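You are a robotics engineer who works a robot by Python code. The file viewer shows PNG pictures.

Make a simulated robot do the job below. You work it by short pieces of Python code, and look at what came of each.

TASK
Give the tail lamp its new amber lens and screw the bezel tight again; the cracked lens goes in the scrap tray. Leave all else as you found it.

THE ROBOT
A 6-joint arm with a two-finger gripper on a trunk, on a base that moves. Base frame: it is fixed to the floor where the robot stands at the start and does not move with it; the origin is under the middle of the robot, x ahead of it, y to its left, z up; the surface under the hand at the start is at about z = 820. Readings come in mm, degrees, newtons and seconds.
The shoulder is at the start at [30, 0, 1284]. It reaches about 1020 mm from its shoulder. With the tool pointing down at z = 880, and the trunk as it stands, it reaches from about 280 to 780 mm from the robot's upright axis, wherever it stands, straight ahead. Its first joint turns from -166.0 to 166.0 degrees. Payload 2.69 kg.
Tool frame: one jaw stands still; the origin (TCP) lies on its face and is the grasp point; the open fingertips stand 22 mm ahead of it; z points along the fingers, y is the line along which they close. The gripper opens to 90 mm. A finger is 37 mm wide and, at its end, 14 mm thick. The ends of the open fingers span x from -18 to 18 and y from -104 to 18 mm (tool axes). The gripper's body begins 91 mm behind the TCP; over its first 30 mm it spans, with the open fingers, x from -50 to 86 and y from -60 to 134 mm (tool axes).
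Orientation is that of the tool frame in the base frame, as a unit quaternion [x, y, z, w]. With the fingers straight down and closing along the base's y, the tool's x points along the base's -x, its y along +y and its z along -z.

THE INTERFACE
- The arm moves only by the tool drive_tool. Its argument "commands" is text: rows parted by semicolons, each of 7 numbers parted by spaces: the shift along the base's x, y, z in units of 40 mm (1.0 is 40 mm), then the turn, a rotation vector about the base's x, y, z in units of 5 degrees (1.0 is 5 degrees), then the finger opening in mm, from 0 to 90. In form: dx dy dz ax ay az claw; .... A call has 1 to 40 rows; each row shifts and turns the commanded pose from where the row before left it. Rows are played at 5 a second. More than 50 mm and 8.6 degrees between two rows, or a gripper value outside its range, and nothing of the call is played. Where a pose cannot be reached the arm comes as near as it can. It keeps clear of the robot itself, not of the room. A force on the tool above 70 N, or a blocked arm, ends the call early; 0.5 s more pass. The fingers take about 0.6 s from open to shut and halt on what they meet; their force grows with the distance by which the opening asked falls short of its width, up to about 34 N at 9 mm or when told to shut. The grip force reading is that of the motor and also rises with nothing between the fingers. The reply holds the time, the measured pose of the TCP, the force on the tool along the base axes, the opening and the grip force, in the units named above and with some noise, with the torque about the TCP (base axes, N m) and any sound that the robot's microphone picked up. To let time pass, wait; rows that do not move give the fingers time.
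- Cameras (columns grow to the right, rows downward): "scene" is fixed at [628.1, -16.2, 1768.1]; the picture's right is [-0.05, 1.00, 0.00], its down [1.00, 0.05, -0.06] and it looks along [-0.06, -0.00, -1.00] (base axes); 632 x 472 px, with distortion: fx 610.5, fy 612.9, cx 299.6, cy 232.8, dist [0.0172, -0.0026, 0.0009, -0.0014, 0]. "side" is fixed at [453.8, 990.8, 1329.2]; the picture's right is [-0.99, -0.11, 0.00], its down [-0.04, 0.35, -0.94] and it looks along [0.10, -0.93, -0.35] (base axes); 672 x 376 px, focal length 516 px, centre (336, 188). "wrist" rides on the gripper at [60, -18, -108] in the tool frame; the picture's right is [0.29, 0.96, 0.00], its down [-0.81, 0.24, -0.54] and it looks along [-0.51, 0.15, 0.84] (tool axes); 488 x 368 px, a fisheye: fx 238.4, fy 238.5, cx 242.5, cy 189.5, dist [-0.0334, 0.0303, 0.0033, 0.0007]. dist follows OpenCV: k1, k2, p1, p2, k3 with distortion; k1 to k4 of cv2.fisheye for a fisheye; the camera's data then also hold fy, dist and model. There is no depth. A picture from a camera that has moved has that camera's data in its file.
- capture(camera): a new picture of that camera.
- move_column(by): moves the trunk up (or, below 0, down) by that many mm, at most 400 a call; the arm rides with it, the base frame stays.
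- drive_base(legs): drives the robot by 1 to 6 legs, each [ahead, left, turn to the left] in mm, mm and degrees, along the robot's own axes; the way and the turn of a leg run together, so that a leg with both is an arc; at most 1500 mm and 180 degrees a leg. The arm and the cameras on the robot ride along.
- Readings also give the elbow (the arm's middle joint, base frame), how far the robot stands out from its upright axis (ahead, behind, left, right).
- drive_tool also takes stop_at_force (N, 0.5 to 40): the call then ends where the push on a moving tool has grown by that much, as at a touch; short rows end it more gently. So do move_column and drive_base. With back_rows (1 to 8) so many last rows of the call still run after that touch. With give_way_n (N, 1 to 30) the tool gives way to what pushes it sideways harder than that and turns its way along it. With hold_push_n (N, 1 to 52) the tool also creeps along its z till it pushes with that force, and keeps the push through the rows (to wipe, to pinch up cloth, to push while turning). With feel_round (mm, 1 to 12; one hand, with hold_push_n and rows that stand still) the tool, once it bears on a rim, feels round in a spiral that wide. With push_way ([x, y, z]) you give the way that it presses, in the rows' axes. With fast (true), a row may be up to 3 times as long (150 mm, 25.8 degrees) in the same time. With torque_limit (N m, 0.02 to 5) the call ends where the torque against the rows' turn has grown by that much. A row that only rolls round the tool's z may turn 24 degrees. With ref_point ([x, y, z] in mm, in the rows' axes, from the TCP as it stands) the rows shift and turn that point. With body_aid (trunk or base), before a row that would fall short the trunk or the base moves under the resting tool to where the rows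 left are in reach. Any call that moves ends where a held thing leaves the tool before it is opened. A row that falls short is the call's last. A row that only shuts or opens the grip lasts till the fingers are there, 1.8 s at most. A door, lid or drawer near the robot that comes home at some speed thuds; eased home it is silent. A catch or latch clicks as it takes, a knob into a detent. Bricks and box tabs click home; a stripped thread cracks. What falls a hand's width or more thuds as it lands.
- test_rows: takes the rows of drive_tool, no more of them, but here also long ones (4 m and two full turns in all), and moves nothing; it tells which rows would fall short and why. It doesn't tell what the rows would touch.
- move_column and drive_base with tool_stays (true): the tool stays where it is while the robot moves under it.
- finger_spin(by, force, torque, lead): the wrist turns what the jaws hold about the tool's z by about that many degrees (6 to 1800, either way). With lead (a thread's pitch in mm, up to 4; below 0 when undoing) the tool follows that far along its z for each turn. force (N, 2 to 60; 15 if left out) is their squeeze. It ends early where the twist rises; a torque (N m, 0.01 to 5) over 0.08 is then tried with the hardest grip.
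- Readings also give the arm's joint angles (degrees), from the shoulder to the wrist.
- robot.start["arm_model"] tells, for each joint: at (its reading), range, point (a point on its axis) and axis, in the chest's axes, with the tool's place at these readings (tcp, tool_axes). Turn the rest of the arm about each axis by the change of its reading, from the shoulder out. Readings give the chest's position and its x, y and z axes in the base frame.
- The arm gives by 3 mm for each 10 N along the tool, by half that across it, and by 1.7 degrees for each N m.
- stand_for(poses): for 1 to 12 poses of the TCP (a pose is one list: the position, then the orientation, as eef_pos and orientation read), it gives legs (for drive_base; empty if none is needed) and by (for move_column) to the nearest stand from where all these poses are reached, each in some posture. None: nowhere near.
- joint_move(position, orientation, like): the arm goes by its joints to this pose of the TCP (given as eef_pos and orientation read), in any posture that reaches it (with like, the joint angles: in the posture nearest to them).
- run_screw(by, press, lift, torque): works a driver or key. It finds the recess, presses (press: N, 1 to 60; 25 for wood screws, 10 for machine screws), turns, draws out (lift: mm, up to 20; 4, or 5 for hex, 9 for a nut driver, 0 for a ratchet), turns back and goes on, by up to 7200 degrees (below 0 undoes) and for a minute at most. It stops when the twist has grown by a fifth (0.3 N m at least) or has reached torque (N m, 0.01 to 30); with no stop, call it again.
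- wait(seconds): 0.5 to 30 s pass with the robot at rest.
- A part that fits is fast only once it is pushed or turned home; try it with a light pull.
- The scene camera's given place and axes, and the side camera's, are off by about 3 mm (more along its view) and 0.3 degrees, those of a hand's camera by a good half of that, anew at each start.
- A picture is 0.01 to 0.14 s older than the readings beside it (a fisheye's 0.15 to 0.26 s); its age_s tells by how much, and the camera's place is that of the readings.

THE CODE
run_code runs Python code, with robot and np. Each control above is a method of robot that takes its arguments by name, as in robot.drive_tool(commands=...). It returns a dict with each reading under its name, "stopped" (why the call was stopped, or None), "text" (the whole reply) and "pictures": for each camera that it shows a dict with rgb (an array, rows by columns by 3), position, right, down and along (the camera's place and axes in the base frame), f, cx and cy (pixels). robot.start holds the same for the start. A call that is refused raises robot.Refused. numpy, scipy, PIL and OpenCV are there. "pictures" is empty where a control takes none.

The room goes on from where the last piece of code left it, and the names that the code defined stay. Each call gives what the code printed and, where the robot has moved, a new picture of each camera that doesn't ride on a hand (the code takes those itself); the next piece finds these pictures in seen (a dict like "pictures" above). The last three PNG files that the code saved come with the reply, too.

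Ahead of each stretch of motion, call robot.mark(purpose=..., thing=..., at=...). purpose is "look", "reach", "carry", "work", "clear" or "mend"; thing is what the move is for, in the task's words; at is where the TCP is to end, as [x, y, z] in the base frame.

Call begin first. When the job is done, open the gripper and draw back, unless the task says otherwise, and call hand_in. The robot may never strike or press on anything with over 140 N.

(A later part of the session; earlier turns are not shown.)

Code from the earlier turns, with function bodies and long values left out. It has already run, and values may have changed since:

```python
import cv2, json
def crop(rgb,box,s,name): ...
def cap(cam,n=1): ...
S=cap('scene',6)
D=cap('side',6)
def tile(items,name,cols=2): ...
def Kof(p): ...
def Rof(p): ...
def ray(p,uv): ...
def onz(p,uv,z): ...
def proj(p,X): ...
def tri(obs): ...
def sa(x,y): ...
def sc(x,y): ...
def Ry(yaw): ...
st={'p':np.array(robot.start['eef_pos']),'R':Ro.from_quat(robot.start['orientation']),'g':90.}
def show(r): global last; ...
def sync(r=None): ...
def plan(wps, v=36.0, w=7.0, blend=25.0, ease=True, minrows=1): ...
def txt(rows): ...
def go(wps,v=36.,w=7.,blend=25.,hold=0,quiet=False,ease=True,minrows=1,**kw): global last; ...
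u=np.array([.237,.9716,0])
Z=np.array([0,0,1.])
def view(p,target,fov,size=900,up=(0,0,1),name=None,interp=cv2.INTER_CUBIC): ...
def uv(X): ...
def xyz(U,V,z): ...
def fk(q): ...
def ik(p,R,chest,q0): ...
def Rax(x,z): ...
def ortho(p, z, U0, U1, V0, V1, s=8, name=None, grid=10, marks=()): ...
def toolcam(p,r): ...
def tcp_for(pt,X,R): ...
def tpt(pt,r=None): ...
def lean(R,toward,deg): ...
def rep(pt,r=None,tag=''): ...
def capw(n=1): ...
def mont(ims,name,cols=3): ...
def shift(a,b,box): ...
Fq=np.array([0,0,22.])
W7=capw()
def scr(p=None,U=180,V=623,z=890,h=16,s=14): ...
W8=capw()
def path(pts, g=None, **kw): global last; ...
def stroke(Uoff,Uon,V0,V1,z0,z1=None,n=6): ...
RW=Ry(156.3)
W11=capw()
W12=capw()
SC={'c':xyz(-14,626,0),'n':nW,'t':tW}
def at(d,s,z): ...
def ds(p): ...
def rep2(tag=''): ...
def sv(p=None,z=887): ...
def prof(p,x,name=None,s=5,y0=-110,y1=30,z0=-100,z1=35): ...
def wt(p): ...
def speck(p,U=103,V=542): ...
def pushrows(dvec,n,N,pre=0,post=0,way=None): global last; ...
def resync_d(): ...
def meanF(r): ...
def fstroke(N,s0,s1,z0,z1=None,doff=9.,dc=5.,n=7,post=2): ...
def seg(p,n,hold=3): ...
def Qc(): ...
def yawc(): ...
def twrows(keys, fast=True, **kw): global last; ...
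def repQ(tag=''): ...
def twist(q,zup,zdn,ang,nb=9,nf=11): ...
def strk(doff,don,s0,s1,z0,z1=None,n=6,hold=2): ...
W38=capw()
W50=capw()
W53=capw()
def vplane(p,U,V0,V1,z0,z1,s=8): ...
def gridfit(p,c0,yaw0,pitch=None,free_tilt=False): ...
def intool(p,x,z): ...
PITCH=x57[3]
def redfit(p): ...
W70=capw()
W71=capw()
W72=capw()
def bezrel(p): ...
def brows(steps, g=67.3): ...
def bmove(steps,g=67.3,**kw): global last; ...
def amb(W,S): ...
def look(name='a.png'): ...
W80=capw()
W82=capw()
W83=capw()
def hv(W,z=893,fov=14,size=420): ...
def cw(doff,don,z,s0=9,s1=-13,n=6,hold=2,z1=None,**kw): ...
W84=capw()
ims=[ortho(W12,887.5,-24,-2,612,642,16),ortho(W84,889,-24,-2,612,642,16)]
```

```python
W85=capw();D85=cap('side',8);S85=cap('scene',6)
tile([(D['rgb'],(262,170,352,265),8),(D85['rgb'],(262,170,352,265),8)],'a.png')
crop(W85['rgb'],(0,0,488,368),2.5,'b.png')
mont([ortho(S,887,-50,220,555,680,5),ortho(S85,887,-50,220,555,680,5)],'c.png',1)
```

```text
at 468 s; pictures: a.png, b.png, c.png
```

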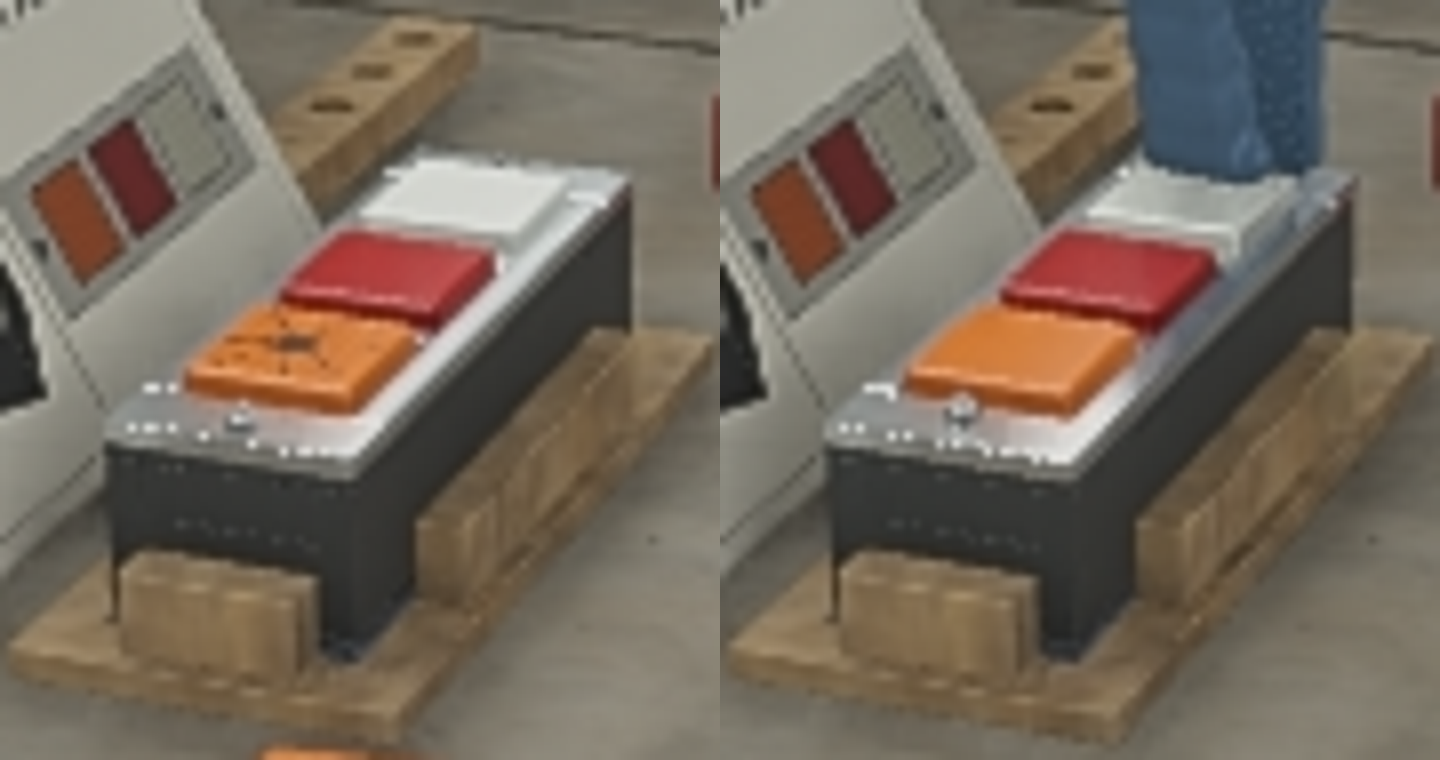

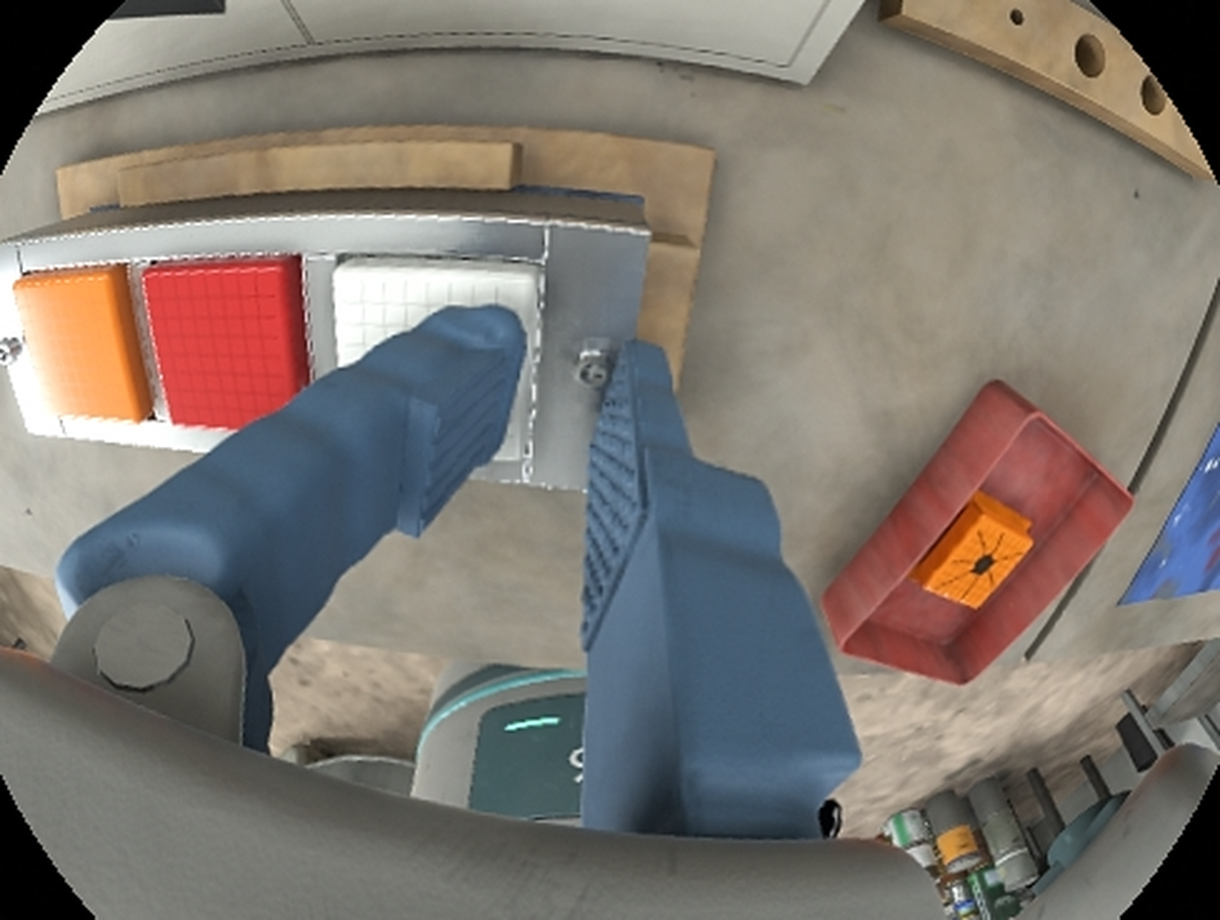

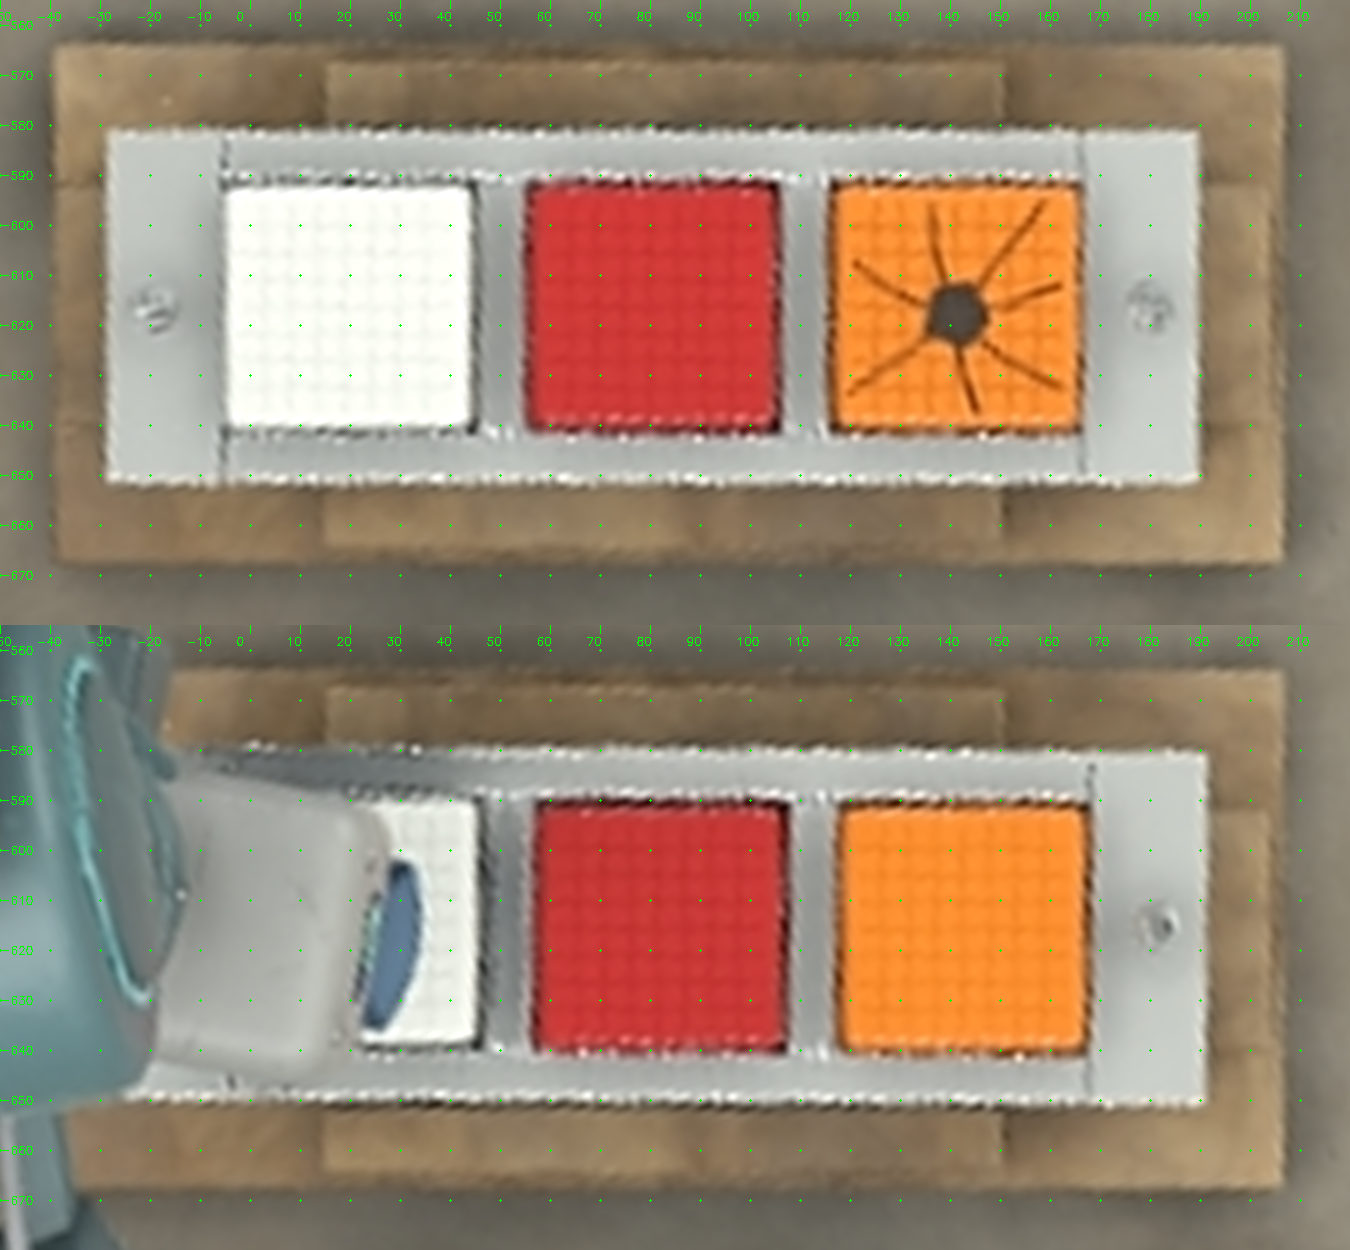

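```python
def capwn(n=6):
    Ws=[capw() for i in range(n)];W=Ws[-1];W['rgb']=np.clip(np.mean([w['rgb'].astype(float) for w in Ws[1:]],0)+.5,0,255).astype(np.uint8);return W
def ho(W,z=889,s=16):
    c=uv(SC['c']);return ortho(W,z,c[0]-11,c[0]+11,c[1]-16,c[1]+14,s)
W85=capwn()
f=cw(7.5,-5,889.6);W86=capwn()
mont([ho(W12,887.5),ho(W85),ho(W86)],'b.png',4)
```

```text
t 470.8 [  4.1 -11.6 891.2] F [29.36 15.71  0.87] ratio 0.54
at 471 s; pictures: scene, side, b.png
```

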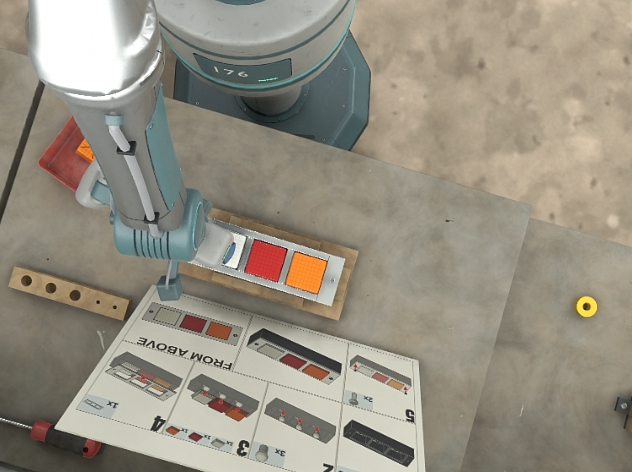

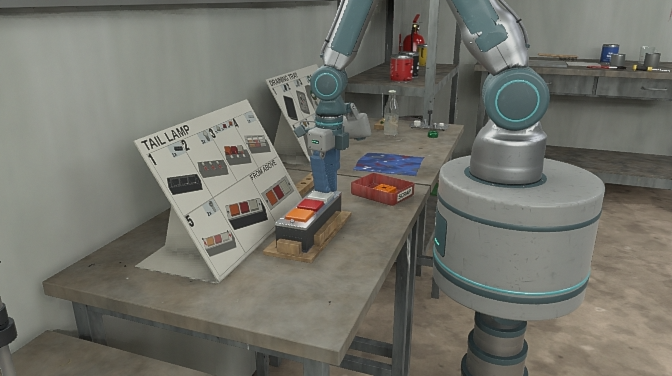

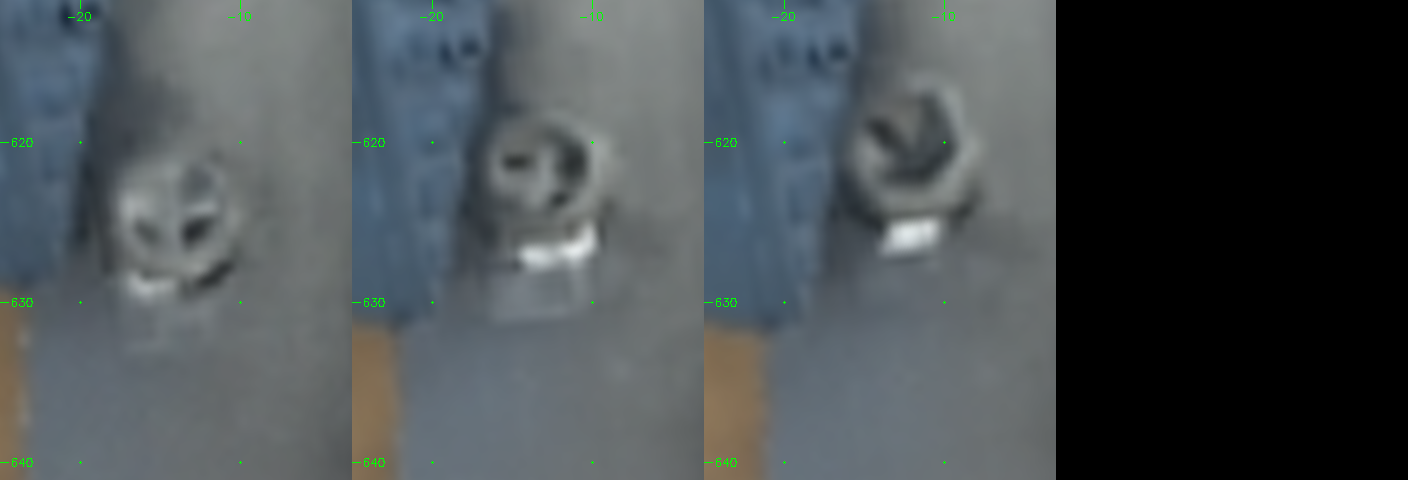

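```python
def setend(c,yaw):
    R=Ry(yaw);n=R.apply([0,1,0]);SC.update(c=c,n=n,t=np.cross(Z,n));return R
d,s,z=ds(st['p']);off=at(7.5,s,z)
RW2=setend(xyz(-13.3,625.5,0),142)
r=go([(off,RW,20),(at(8,8,889.6),RW2,20)],v=8,w=4,blend=3,hold=2,quiet=True);rep2('off');W87=capwn(4)
r=path([(at(-8,8,889.4),4),(at(-8,8,889.4),2)]);print(ds(r['eef_pos']),meanF(r));W88=capwn(3)
r=path([(at(-8,0,889.4),3),(at(-8,0,889.4),2)]);print(ds(r['eef_pos']),meanF(r));W89=capwn(3)
mont([ho(W86),ho(W87),ho(W88),ho(W89)],'b.png',4)
```

```text
off t 472.9 d,s,z [  9.5   4.5 890.3] cmd [  8.    8.  889.6] F n,t,z [-0.7  0.6 -0.3] w 20.4
[  2.8   8.8 890.9] [35.83  9.64  3.71]
[  4.4   4.1 889.2] [42.37 20.64  6.58]
at 475 s; pictures: scene, side, b.png
```

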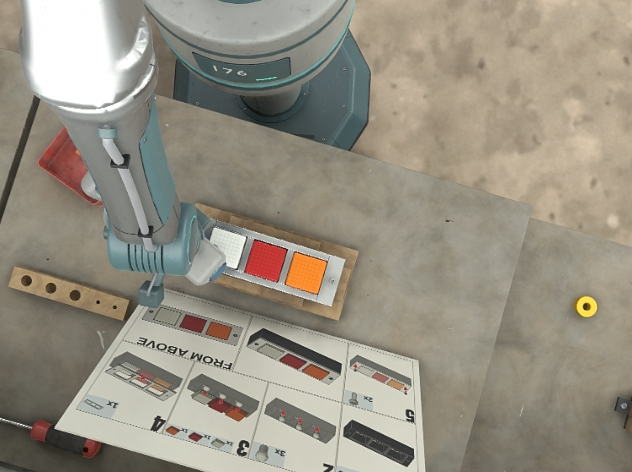

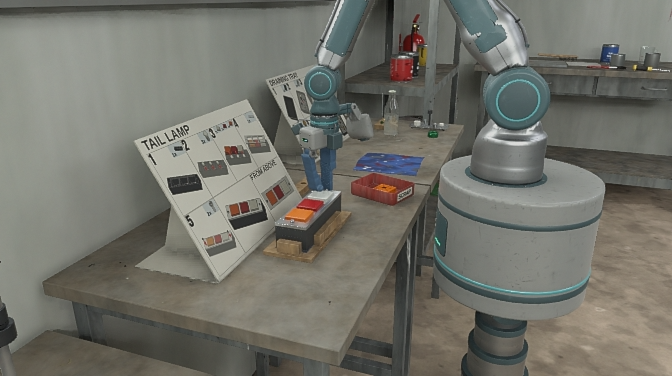

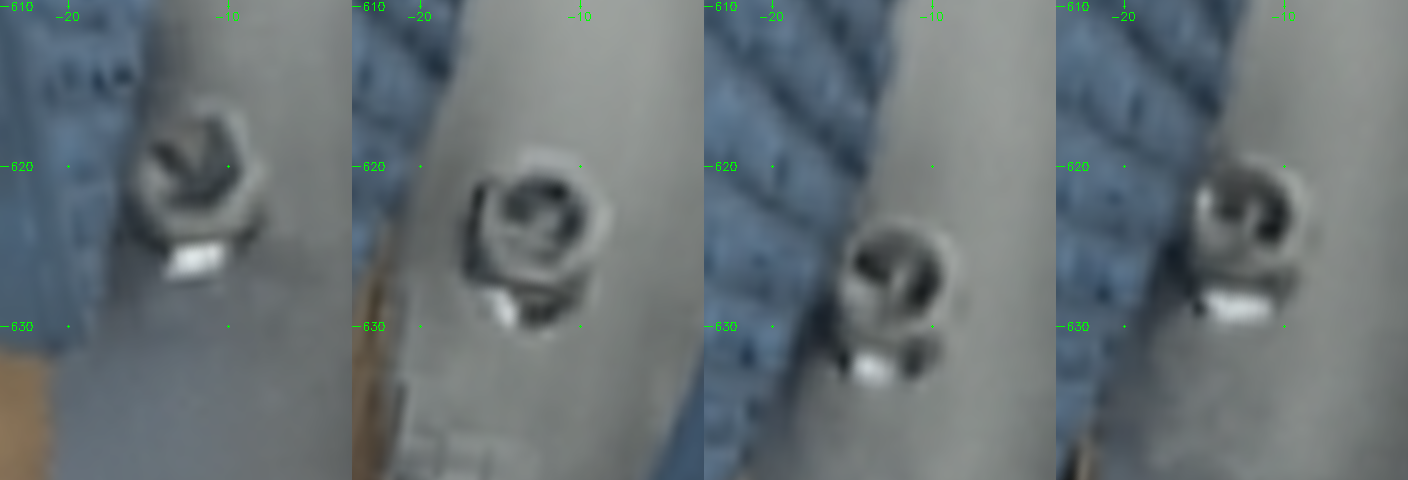

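```python
ims=[ho(W89)]
for s in (-5,-10):
    r=path([(at(-8,s,889.5),2),(at(-8,s,889.5),2)]);f=meanF(r);print(ds(r['eef_pos']),f,round(f[1]/f[0],2));W90=capwn(3);ims.append(ho(W90))
mont(ims,'b.png',4)
```

```text
[  4.5   1.3 890.9] [46.39 28.16  6.03] 0.61
[  4.4  -4.9 891.9] [48.86 27.17  6.66] 0.56
at 477 s; pictures: scene, side, b.png
```

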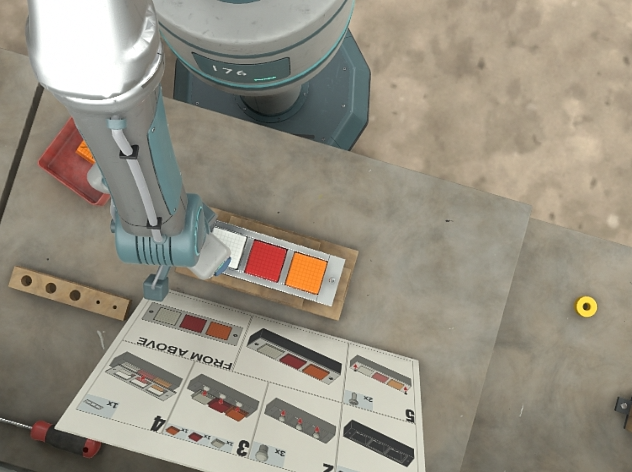

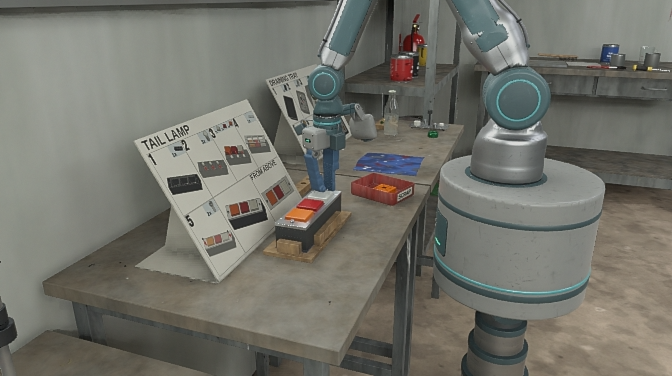

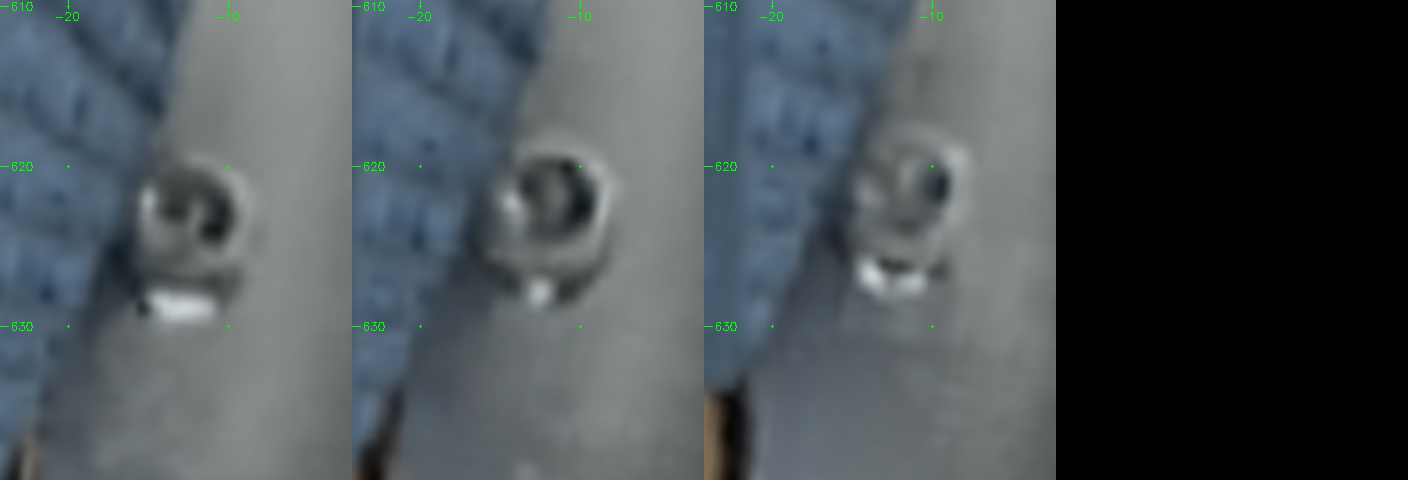

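```python
robot.mark(purpose='clear',thing='bezel screw at the white end',at=[float(x) for x in at(9,-8,915)])
r=path([(at(3,-7,889.8),3),(at(9,-8,893),2),(at(9,-8,893),2)]);rep2()
W91=capwn(6)
def hview(W,c,size=480,half=11):
    dist=np.linalg.norm(np.array(W['position'])-c);el=np.degrees(np.arcsin((W['position'][2]-c[2])/dist))
    im=view(W,c,2*np.degrees(np.arctan(half/dist)),size)['rgb'].copy();cv2.putText(im,'el %.0f'%el,(5,20),0,.6,(0,255,0),1);return im
cw_=xyz(-13.5,626,890);ca_=xyz(181,622,890)
mont([hview(W11,cw_),hview(W12,cw_),hview(W7,ca_),hview(W8,ca_),hview(W91,cw_),hview(W87,cw_),hview(W82,cw_),hview(W83,cw_)],'a.png',4)
```

```text
t 478.8 d,s,z [ 10.4 -10.  894. ] cmd [  9.  -8. 893.] F n,t,z [-0.   0.2 -0.2] w 20.6
at 479 s; pictures: scene, side, a.png
```

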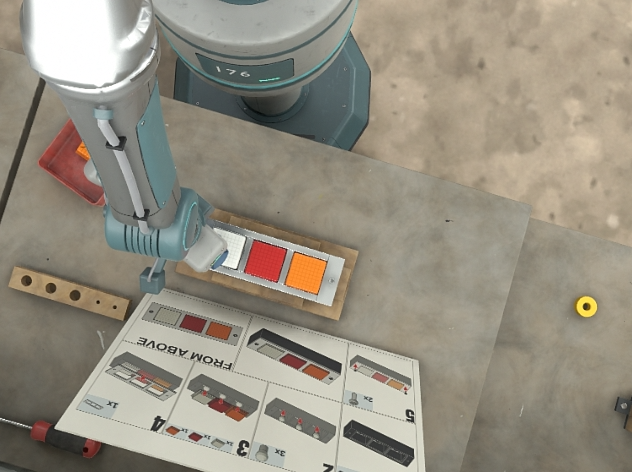

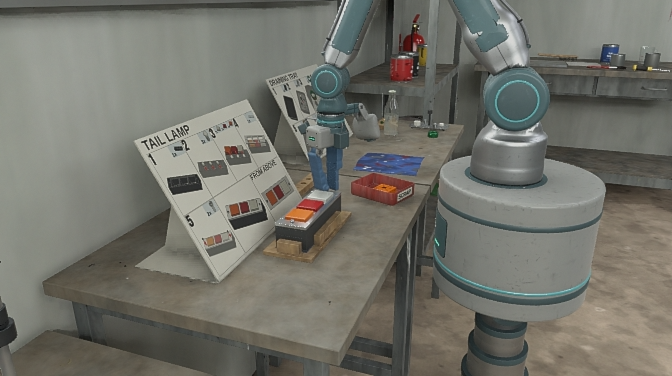

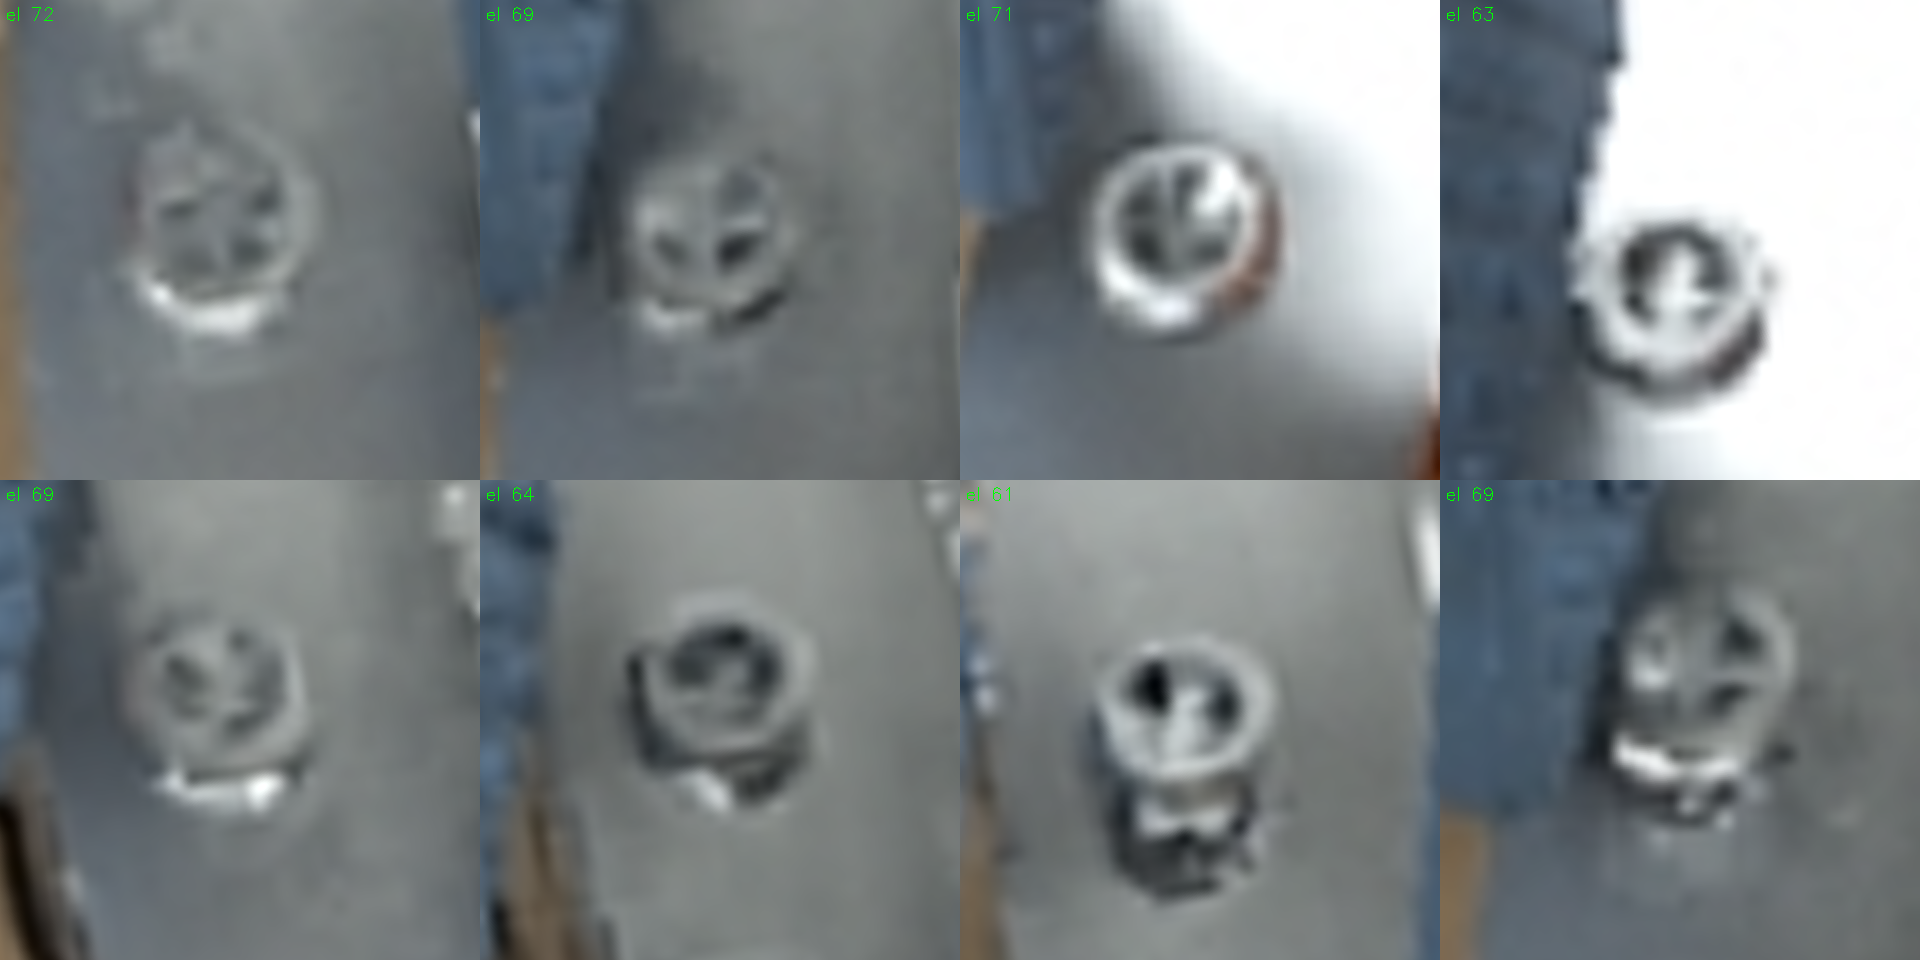

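```python
ims=[]
for W in (W12,W84,W85,W91):
    x,c=gridfit(W,(82.5,626,896.5),0.,PITCH,True);print(x,c)
    ims.append(ortho(W,x[3],-30,120,x[1]-10,x[1]+45,6))
mont(ims,'a.png',2)
```

```text
[ 83.06 624.79   0.26 894.47  -0.36   0.09] -4.13
[ 84.99 627.02   0.02 897.02   1.     0.2 ] -3.95
[ 84.8  628.87   0.52 896.49  -0.09  -0.1 ] -3.94
[ 85.66 629.91   0.05 894.14   0.52  -1.3 ] -2.13
at 479 s; pictures: a.png
```

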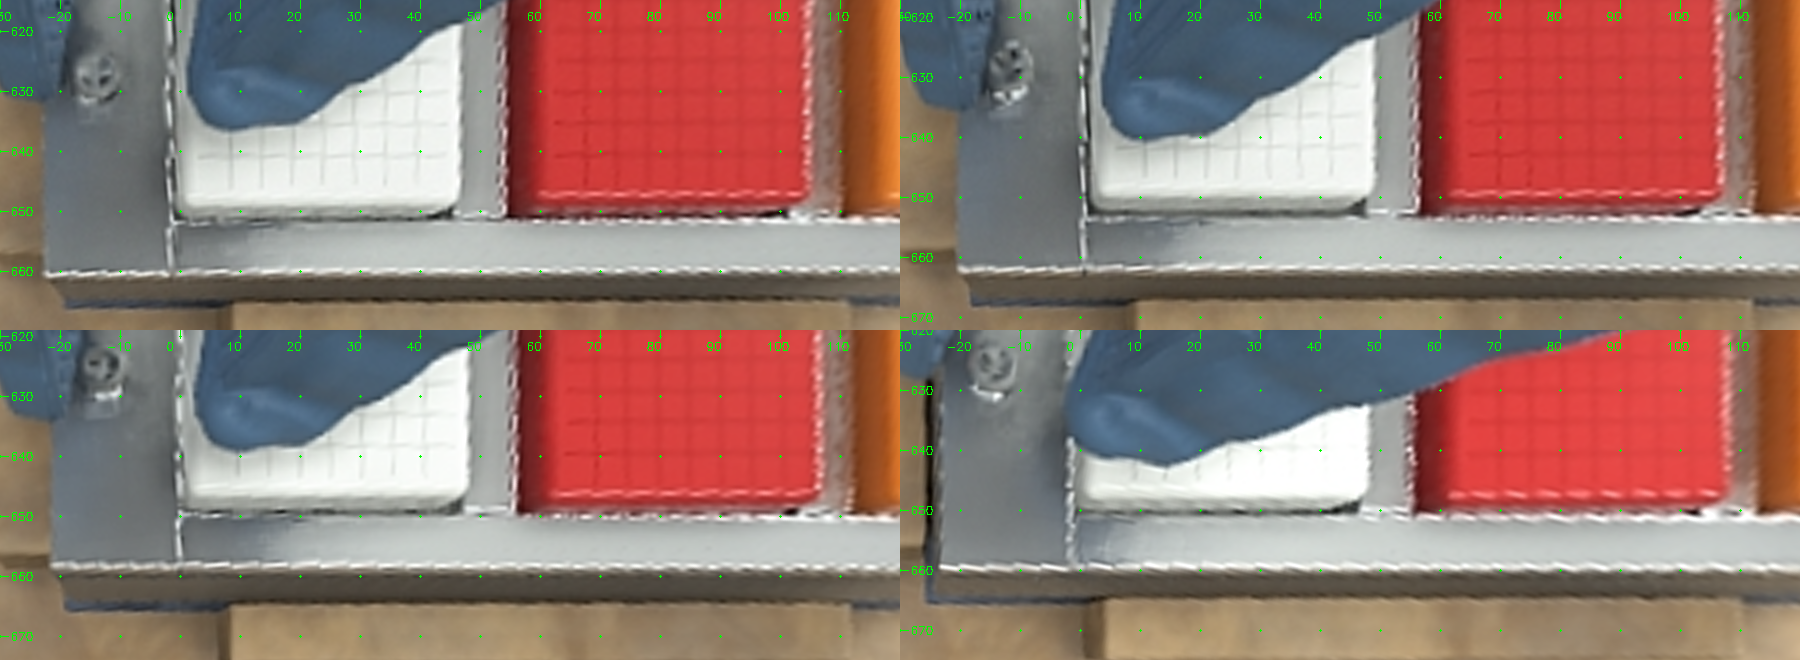

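```python
RV=lean(Ry(76.3),-u,33)
pv=tcp_for(Fq,xyz(-22,603,912),RV)
robot.mark(purpose='look',thing='bezel screw at the white end',at=[float(x) for x in pv])
wp=[(st['p']+Z*18,st['R'],22),(pv,RV,45)]
rows,_=plan(wp,24,7,10,True,1);print(robot.test_rows(commands=txt(rows))['text'])
r=go(wp,v=24,blend=10,hold=3)
W92=capwn(8);rep(Fq)
x,c=gridfit(W92,(24,624,896),0,PITCH,True);print(x,c)
crop(W92['rgb'],(0,0,488,368),2.5,'a.png')
mont([hview(W92,xyz(x[0]-38,x[1],x[3]-7),600,12),hview(W72,xyz(179,624.6,909.3),600,12),hview(W70,xyz(-96.5,755.3,846.5),600,12)],'b.png',3)
```

```text
every row is in reach
t 483.0 pos [575.3, -173.5, 930.4] rot [78.3 -7.4 32.1] F [-0.2, 0.2, 0.2] T [-0.02, 0.02, 0.03] w 44.1 gf 0.1 J [28.1, 28.6, 0.0, 132.0, 52.1, 41.6, -151.2] stop None
   >> mean force: [0.12, 0.06, 0.18] | joints allow a turn about the tool's z of: [320.0, -20.0]
 t 483.0 pt [-20.3 600.1 911.9] cmd [-22.  603.1 912. ] F(u,v,z) [ 0.1 -0.2  0.2] T [-0.02, 0.02, 0.03] w 44.1 
[ 34.56 622.78   0.85 894.45  -0.53  -3.71] -1.42
at 483 s; pictures: scene, side, a.png, b.png
```

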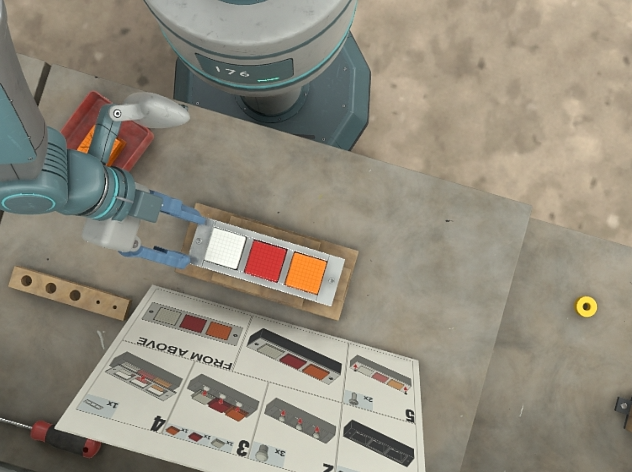

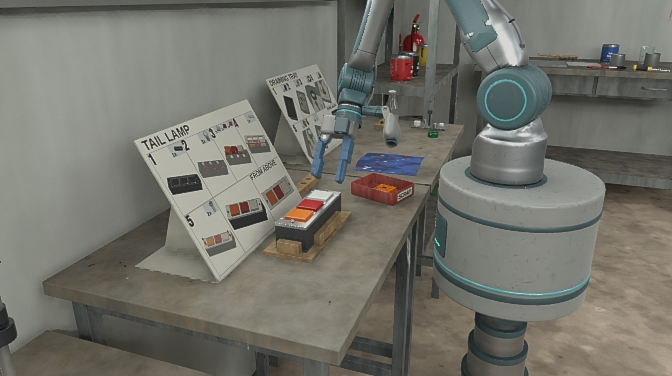

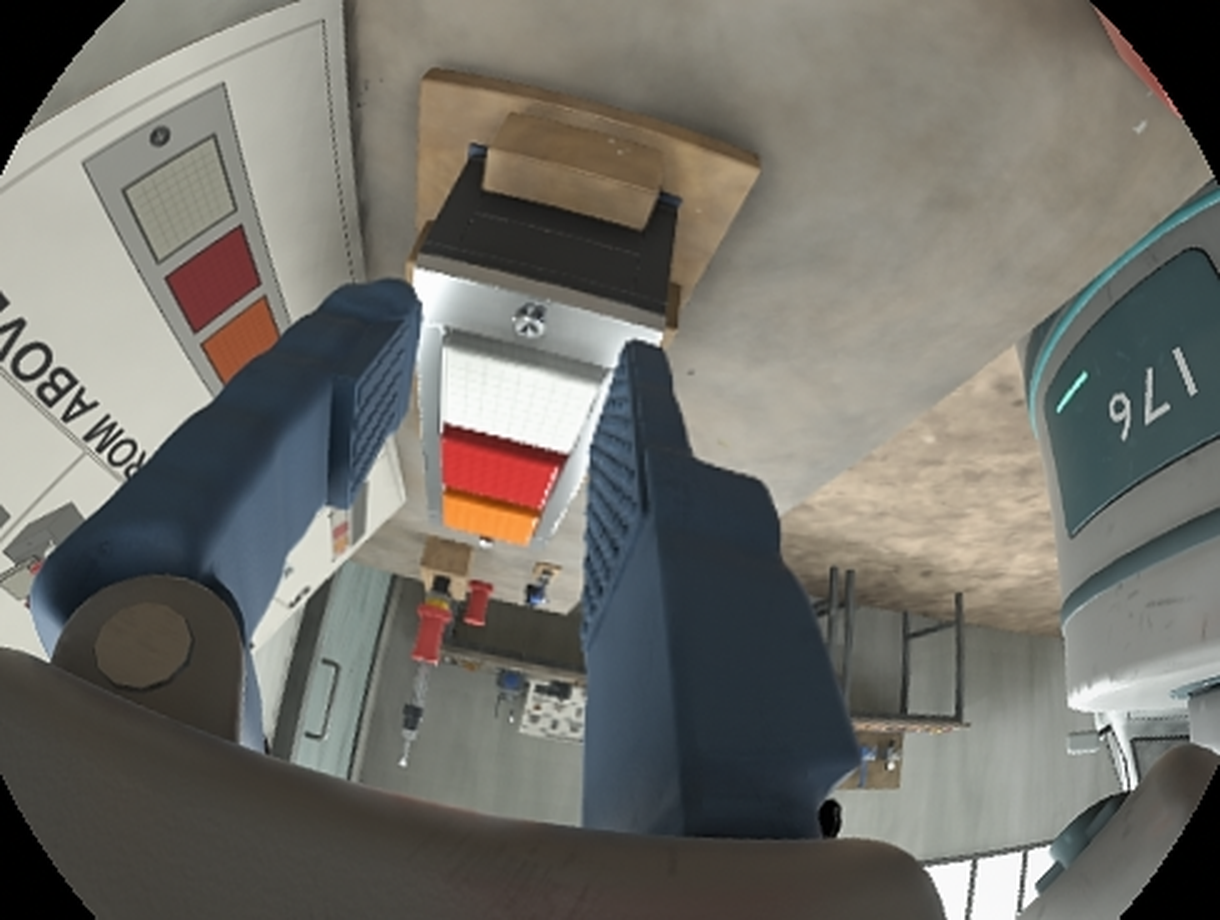

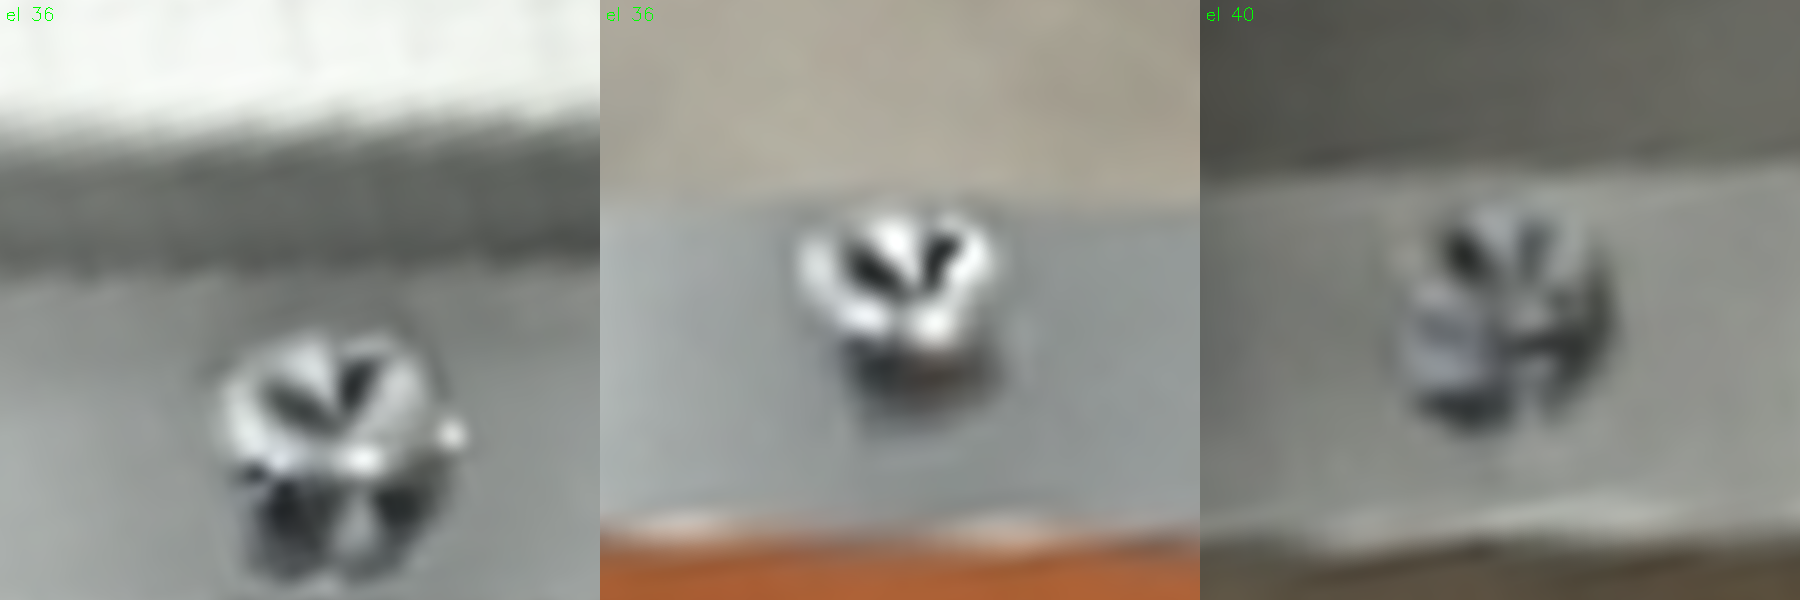

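```python
S92=cap('scene',16)
mont([ortho(W92,888,-32,8,585,665,12),ortho(S92,890,-38,2,578,658,12),ortho(S,890,-38,2,578,658,12),ortho(W72,908.3,160,200,585,665,12)],'a.png',4)
c=onz(W92,np.array([529/2.5,316/2.5]),889);print(uv(c),uv(W92['position']))
mont([hview(W92,c,600,12),hview(W72,xyz(179,624.6,909.3),600,12),hview(W53,xyz(-95.5,755,846.5),600,12),hview(W50,xyz(179,625,903.5),600,12),hview(W71,xyz(-96.5,755.3,846.5),600,12),hview(W80,xyz(179,624,890.6),600,12)],'b.png',3)
```

```text
[-16.8 624.  889. ] [-141.2  618.   988.6]
at 483 s; pictures: a.png, b.png
```

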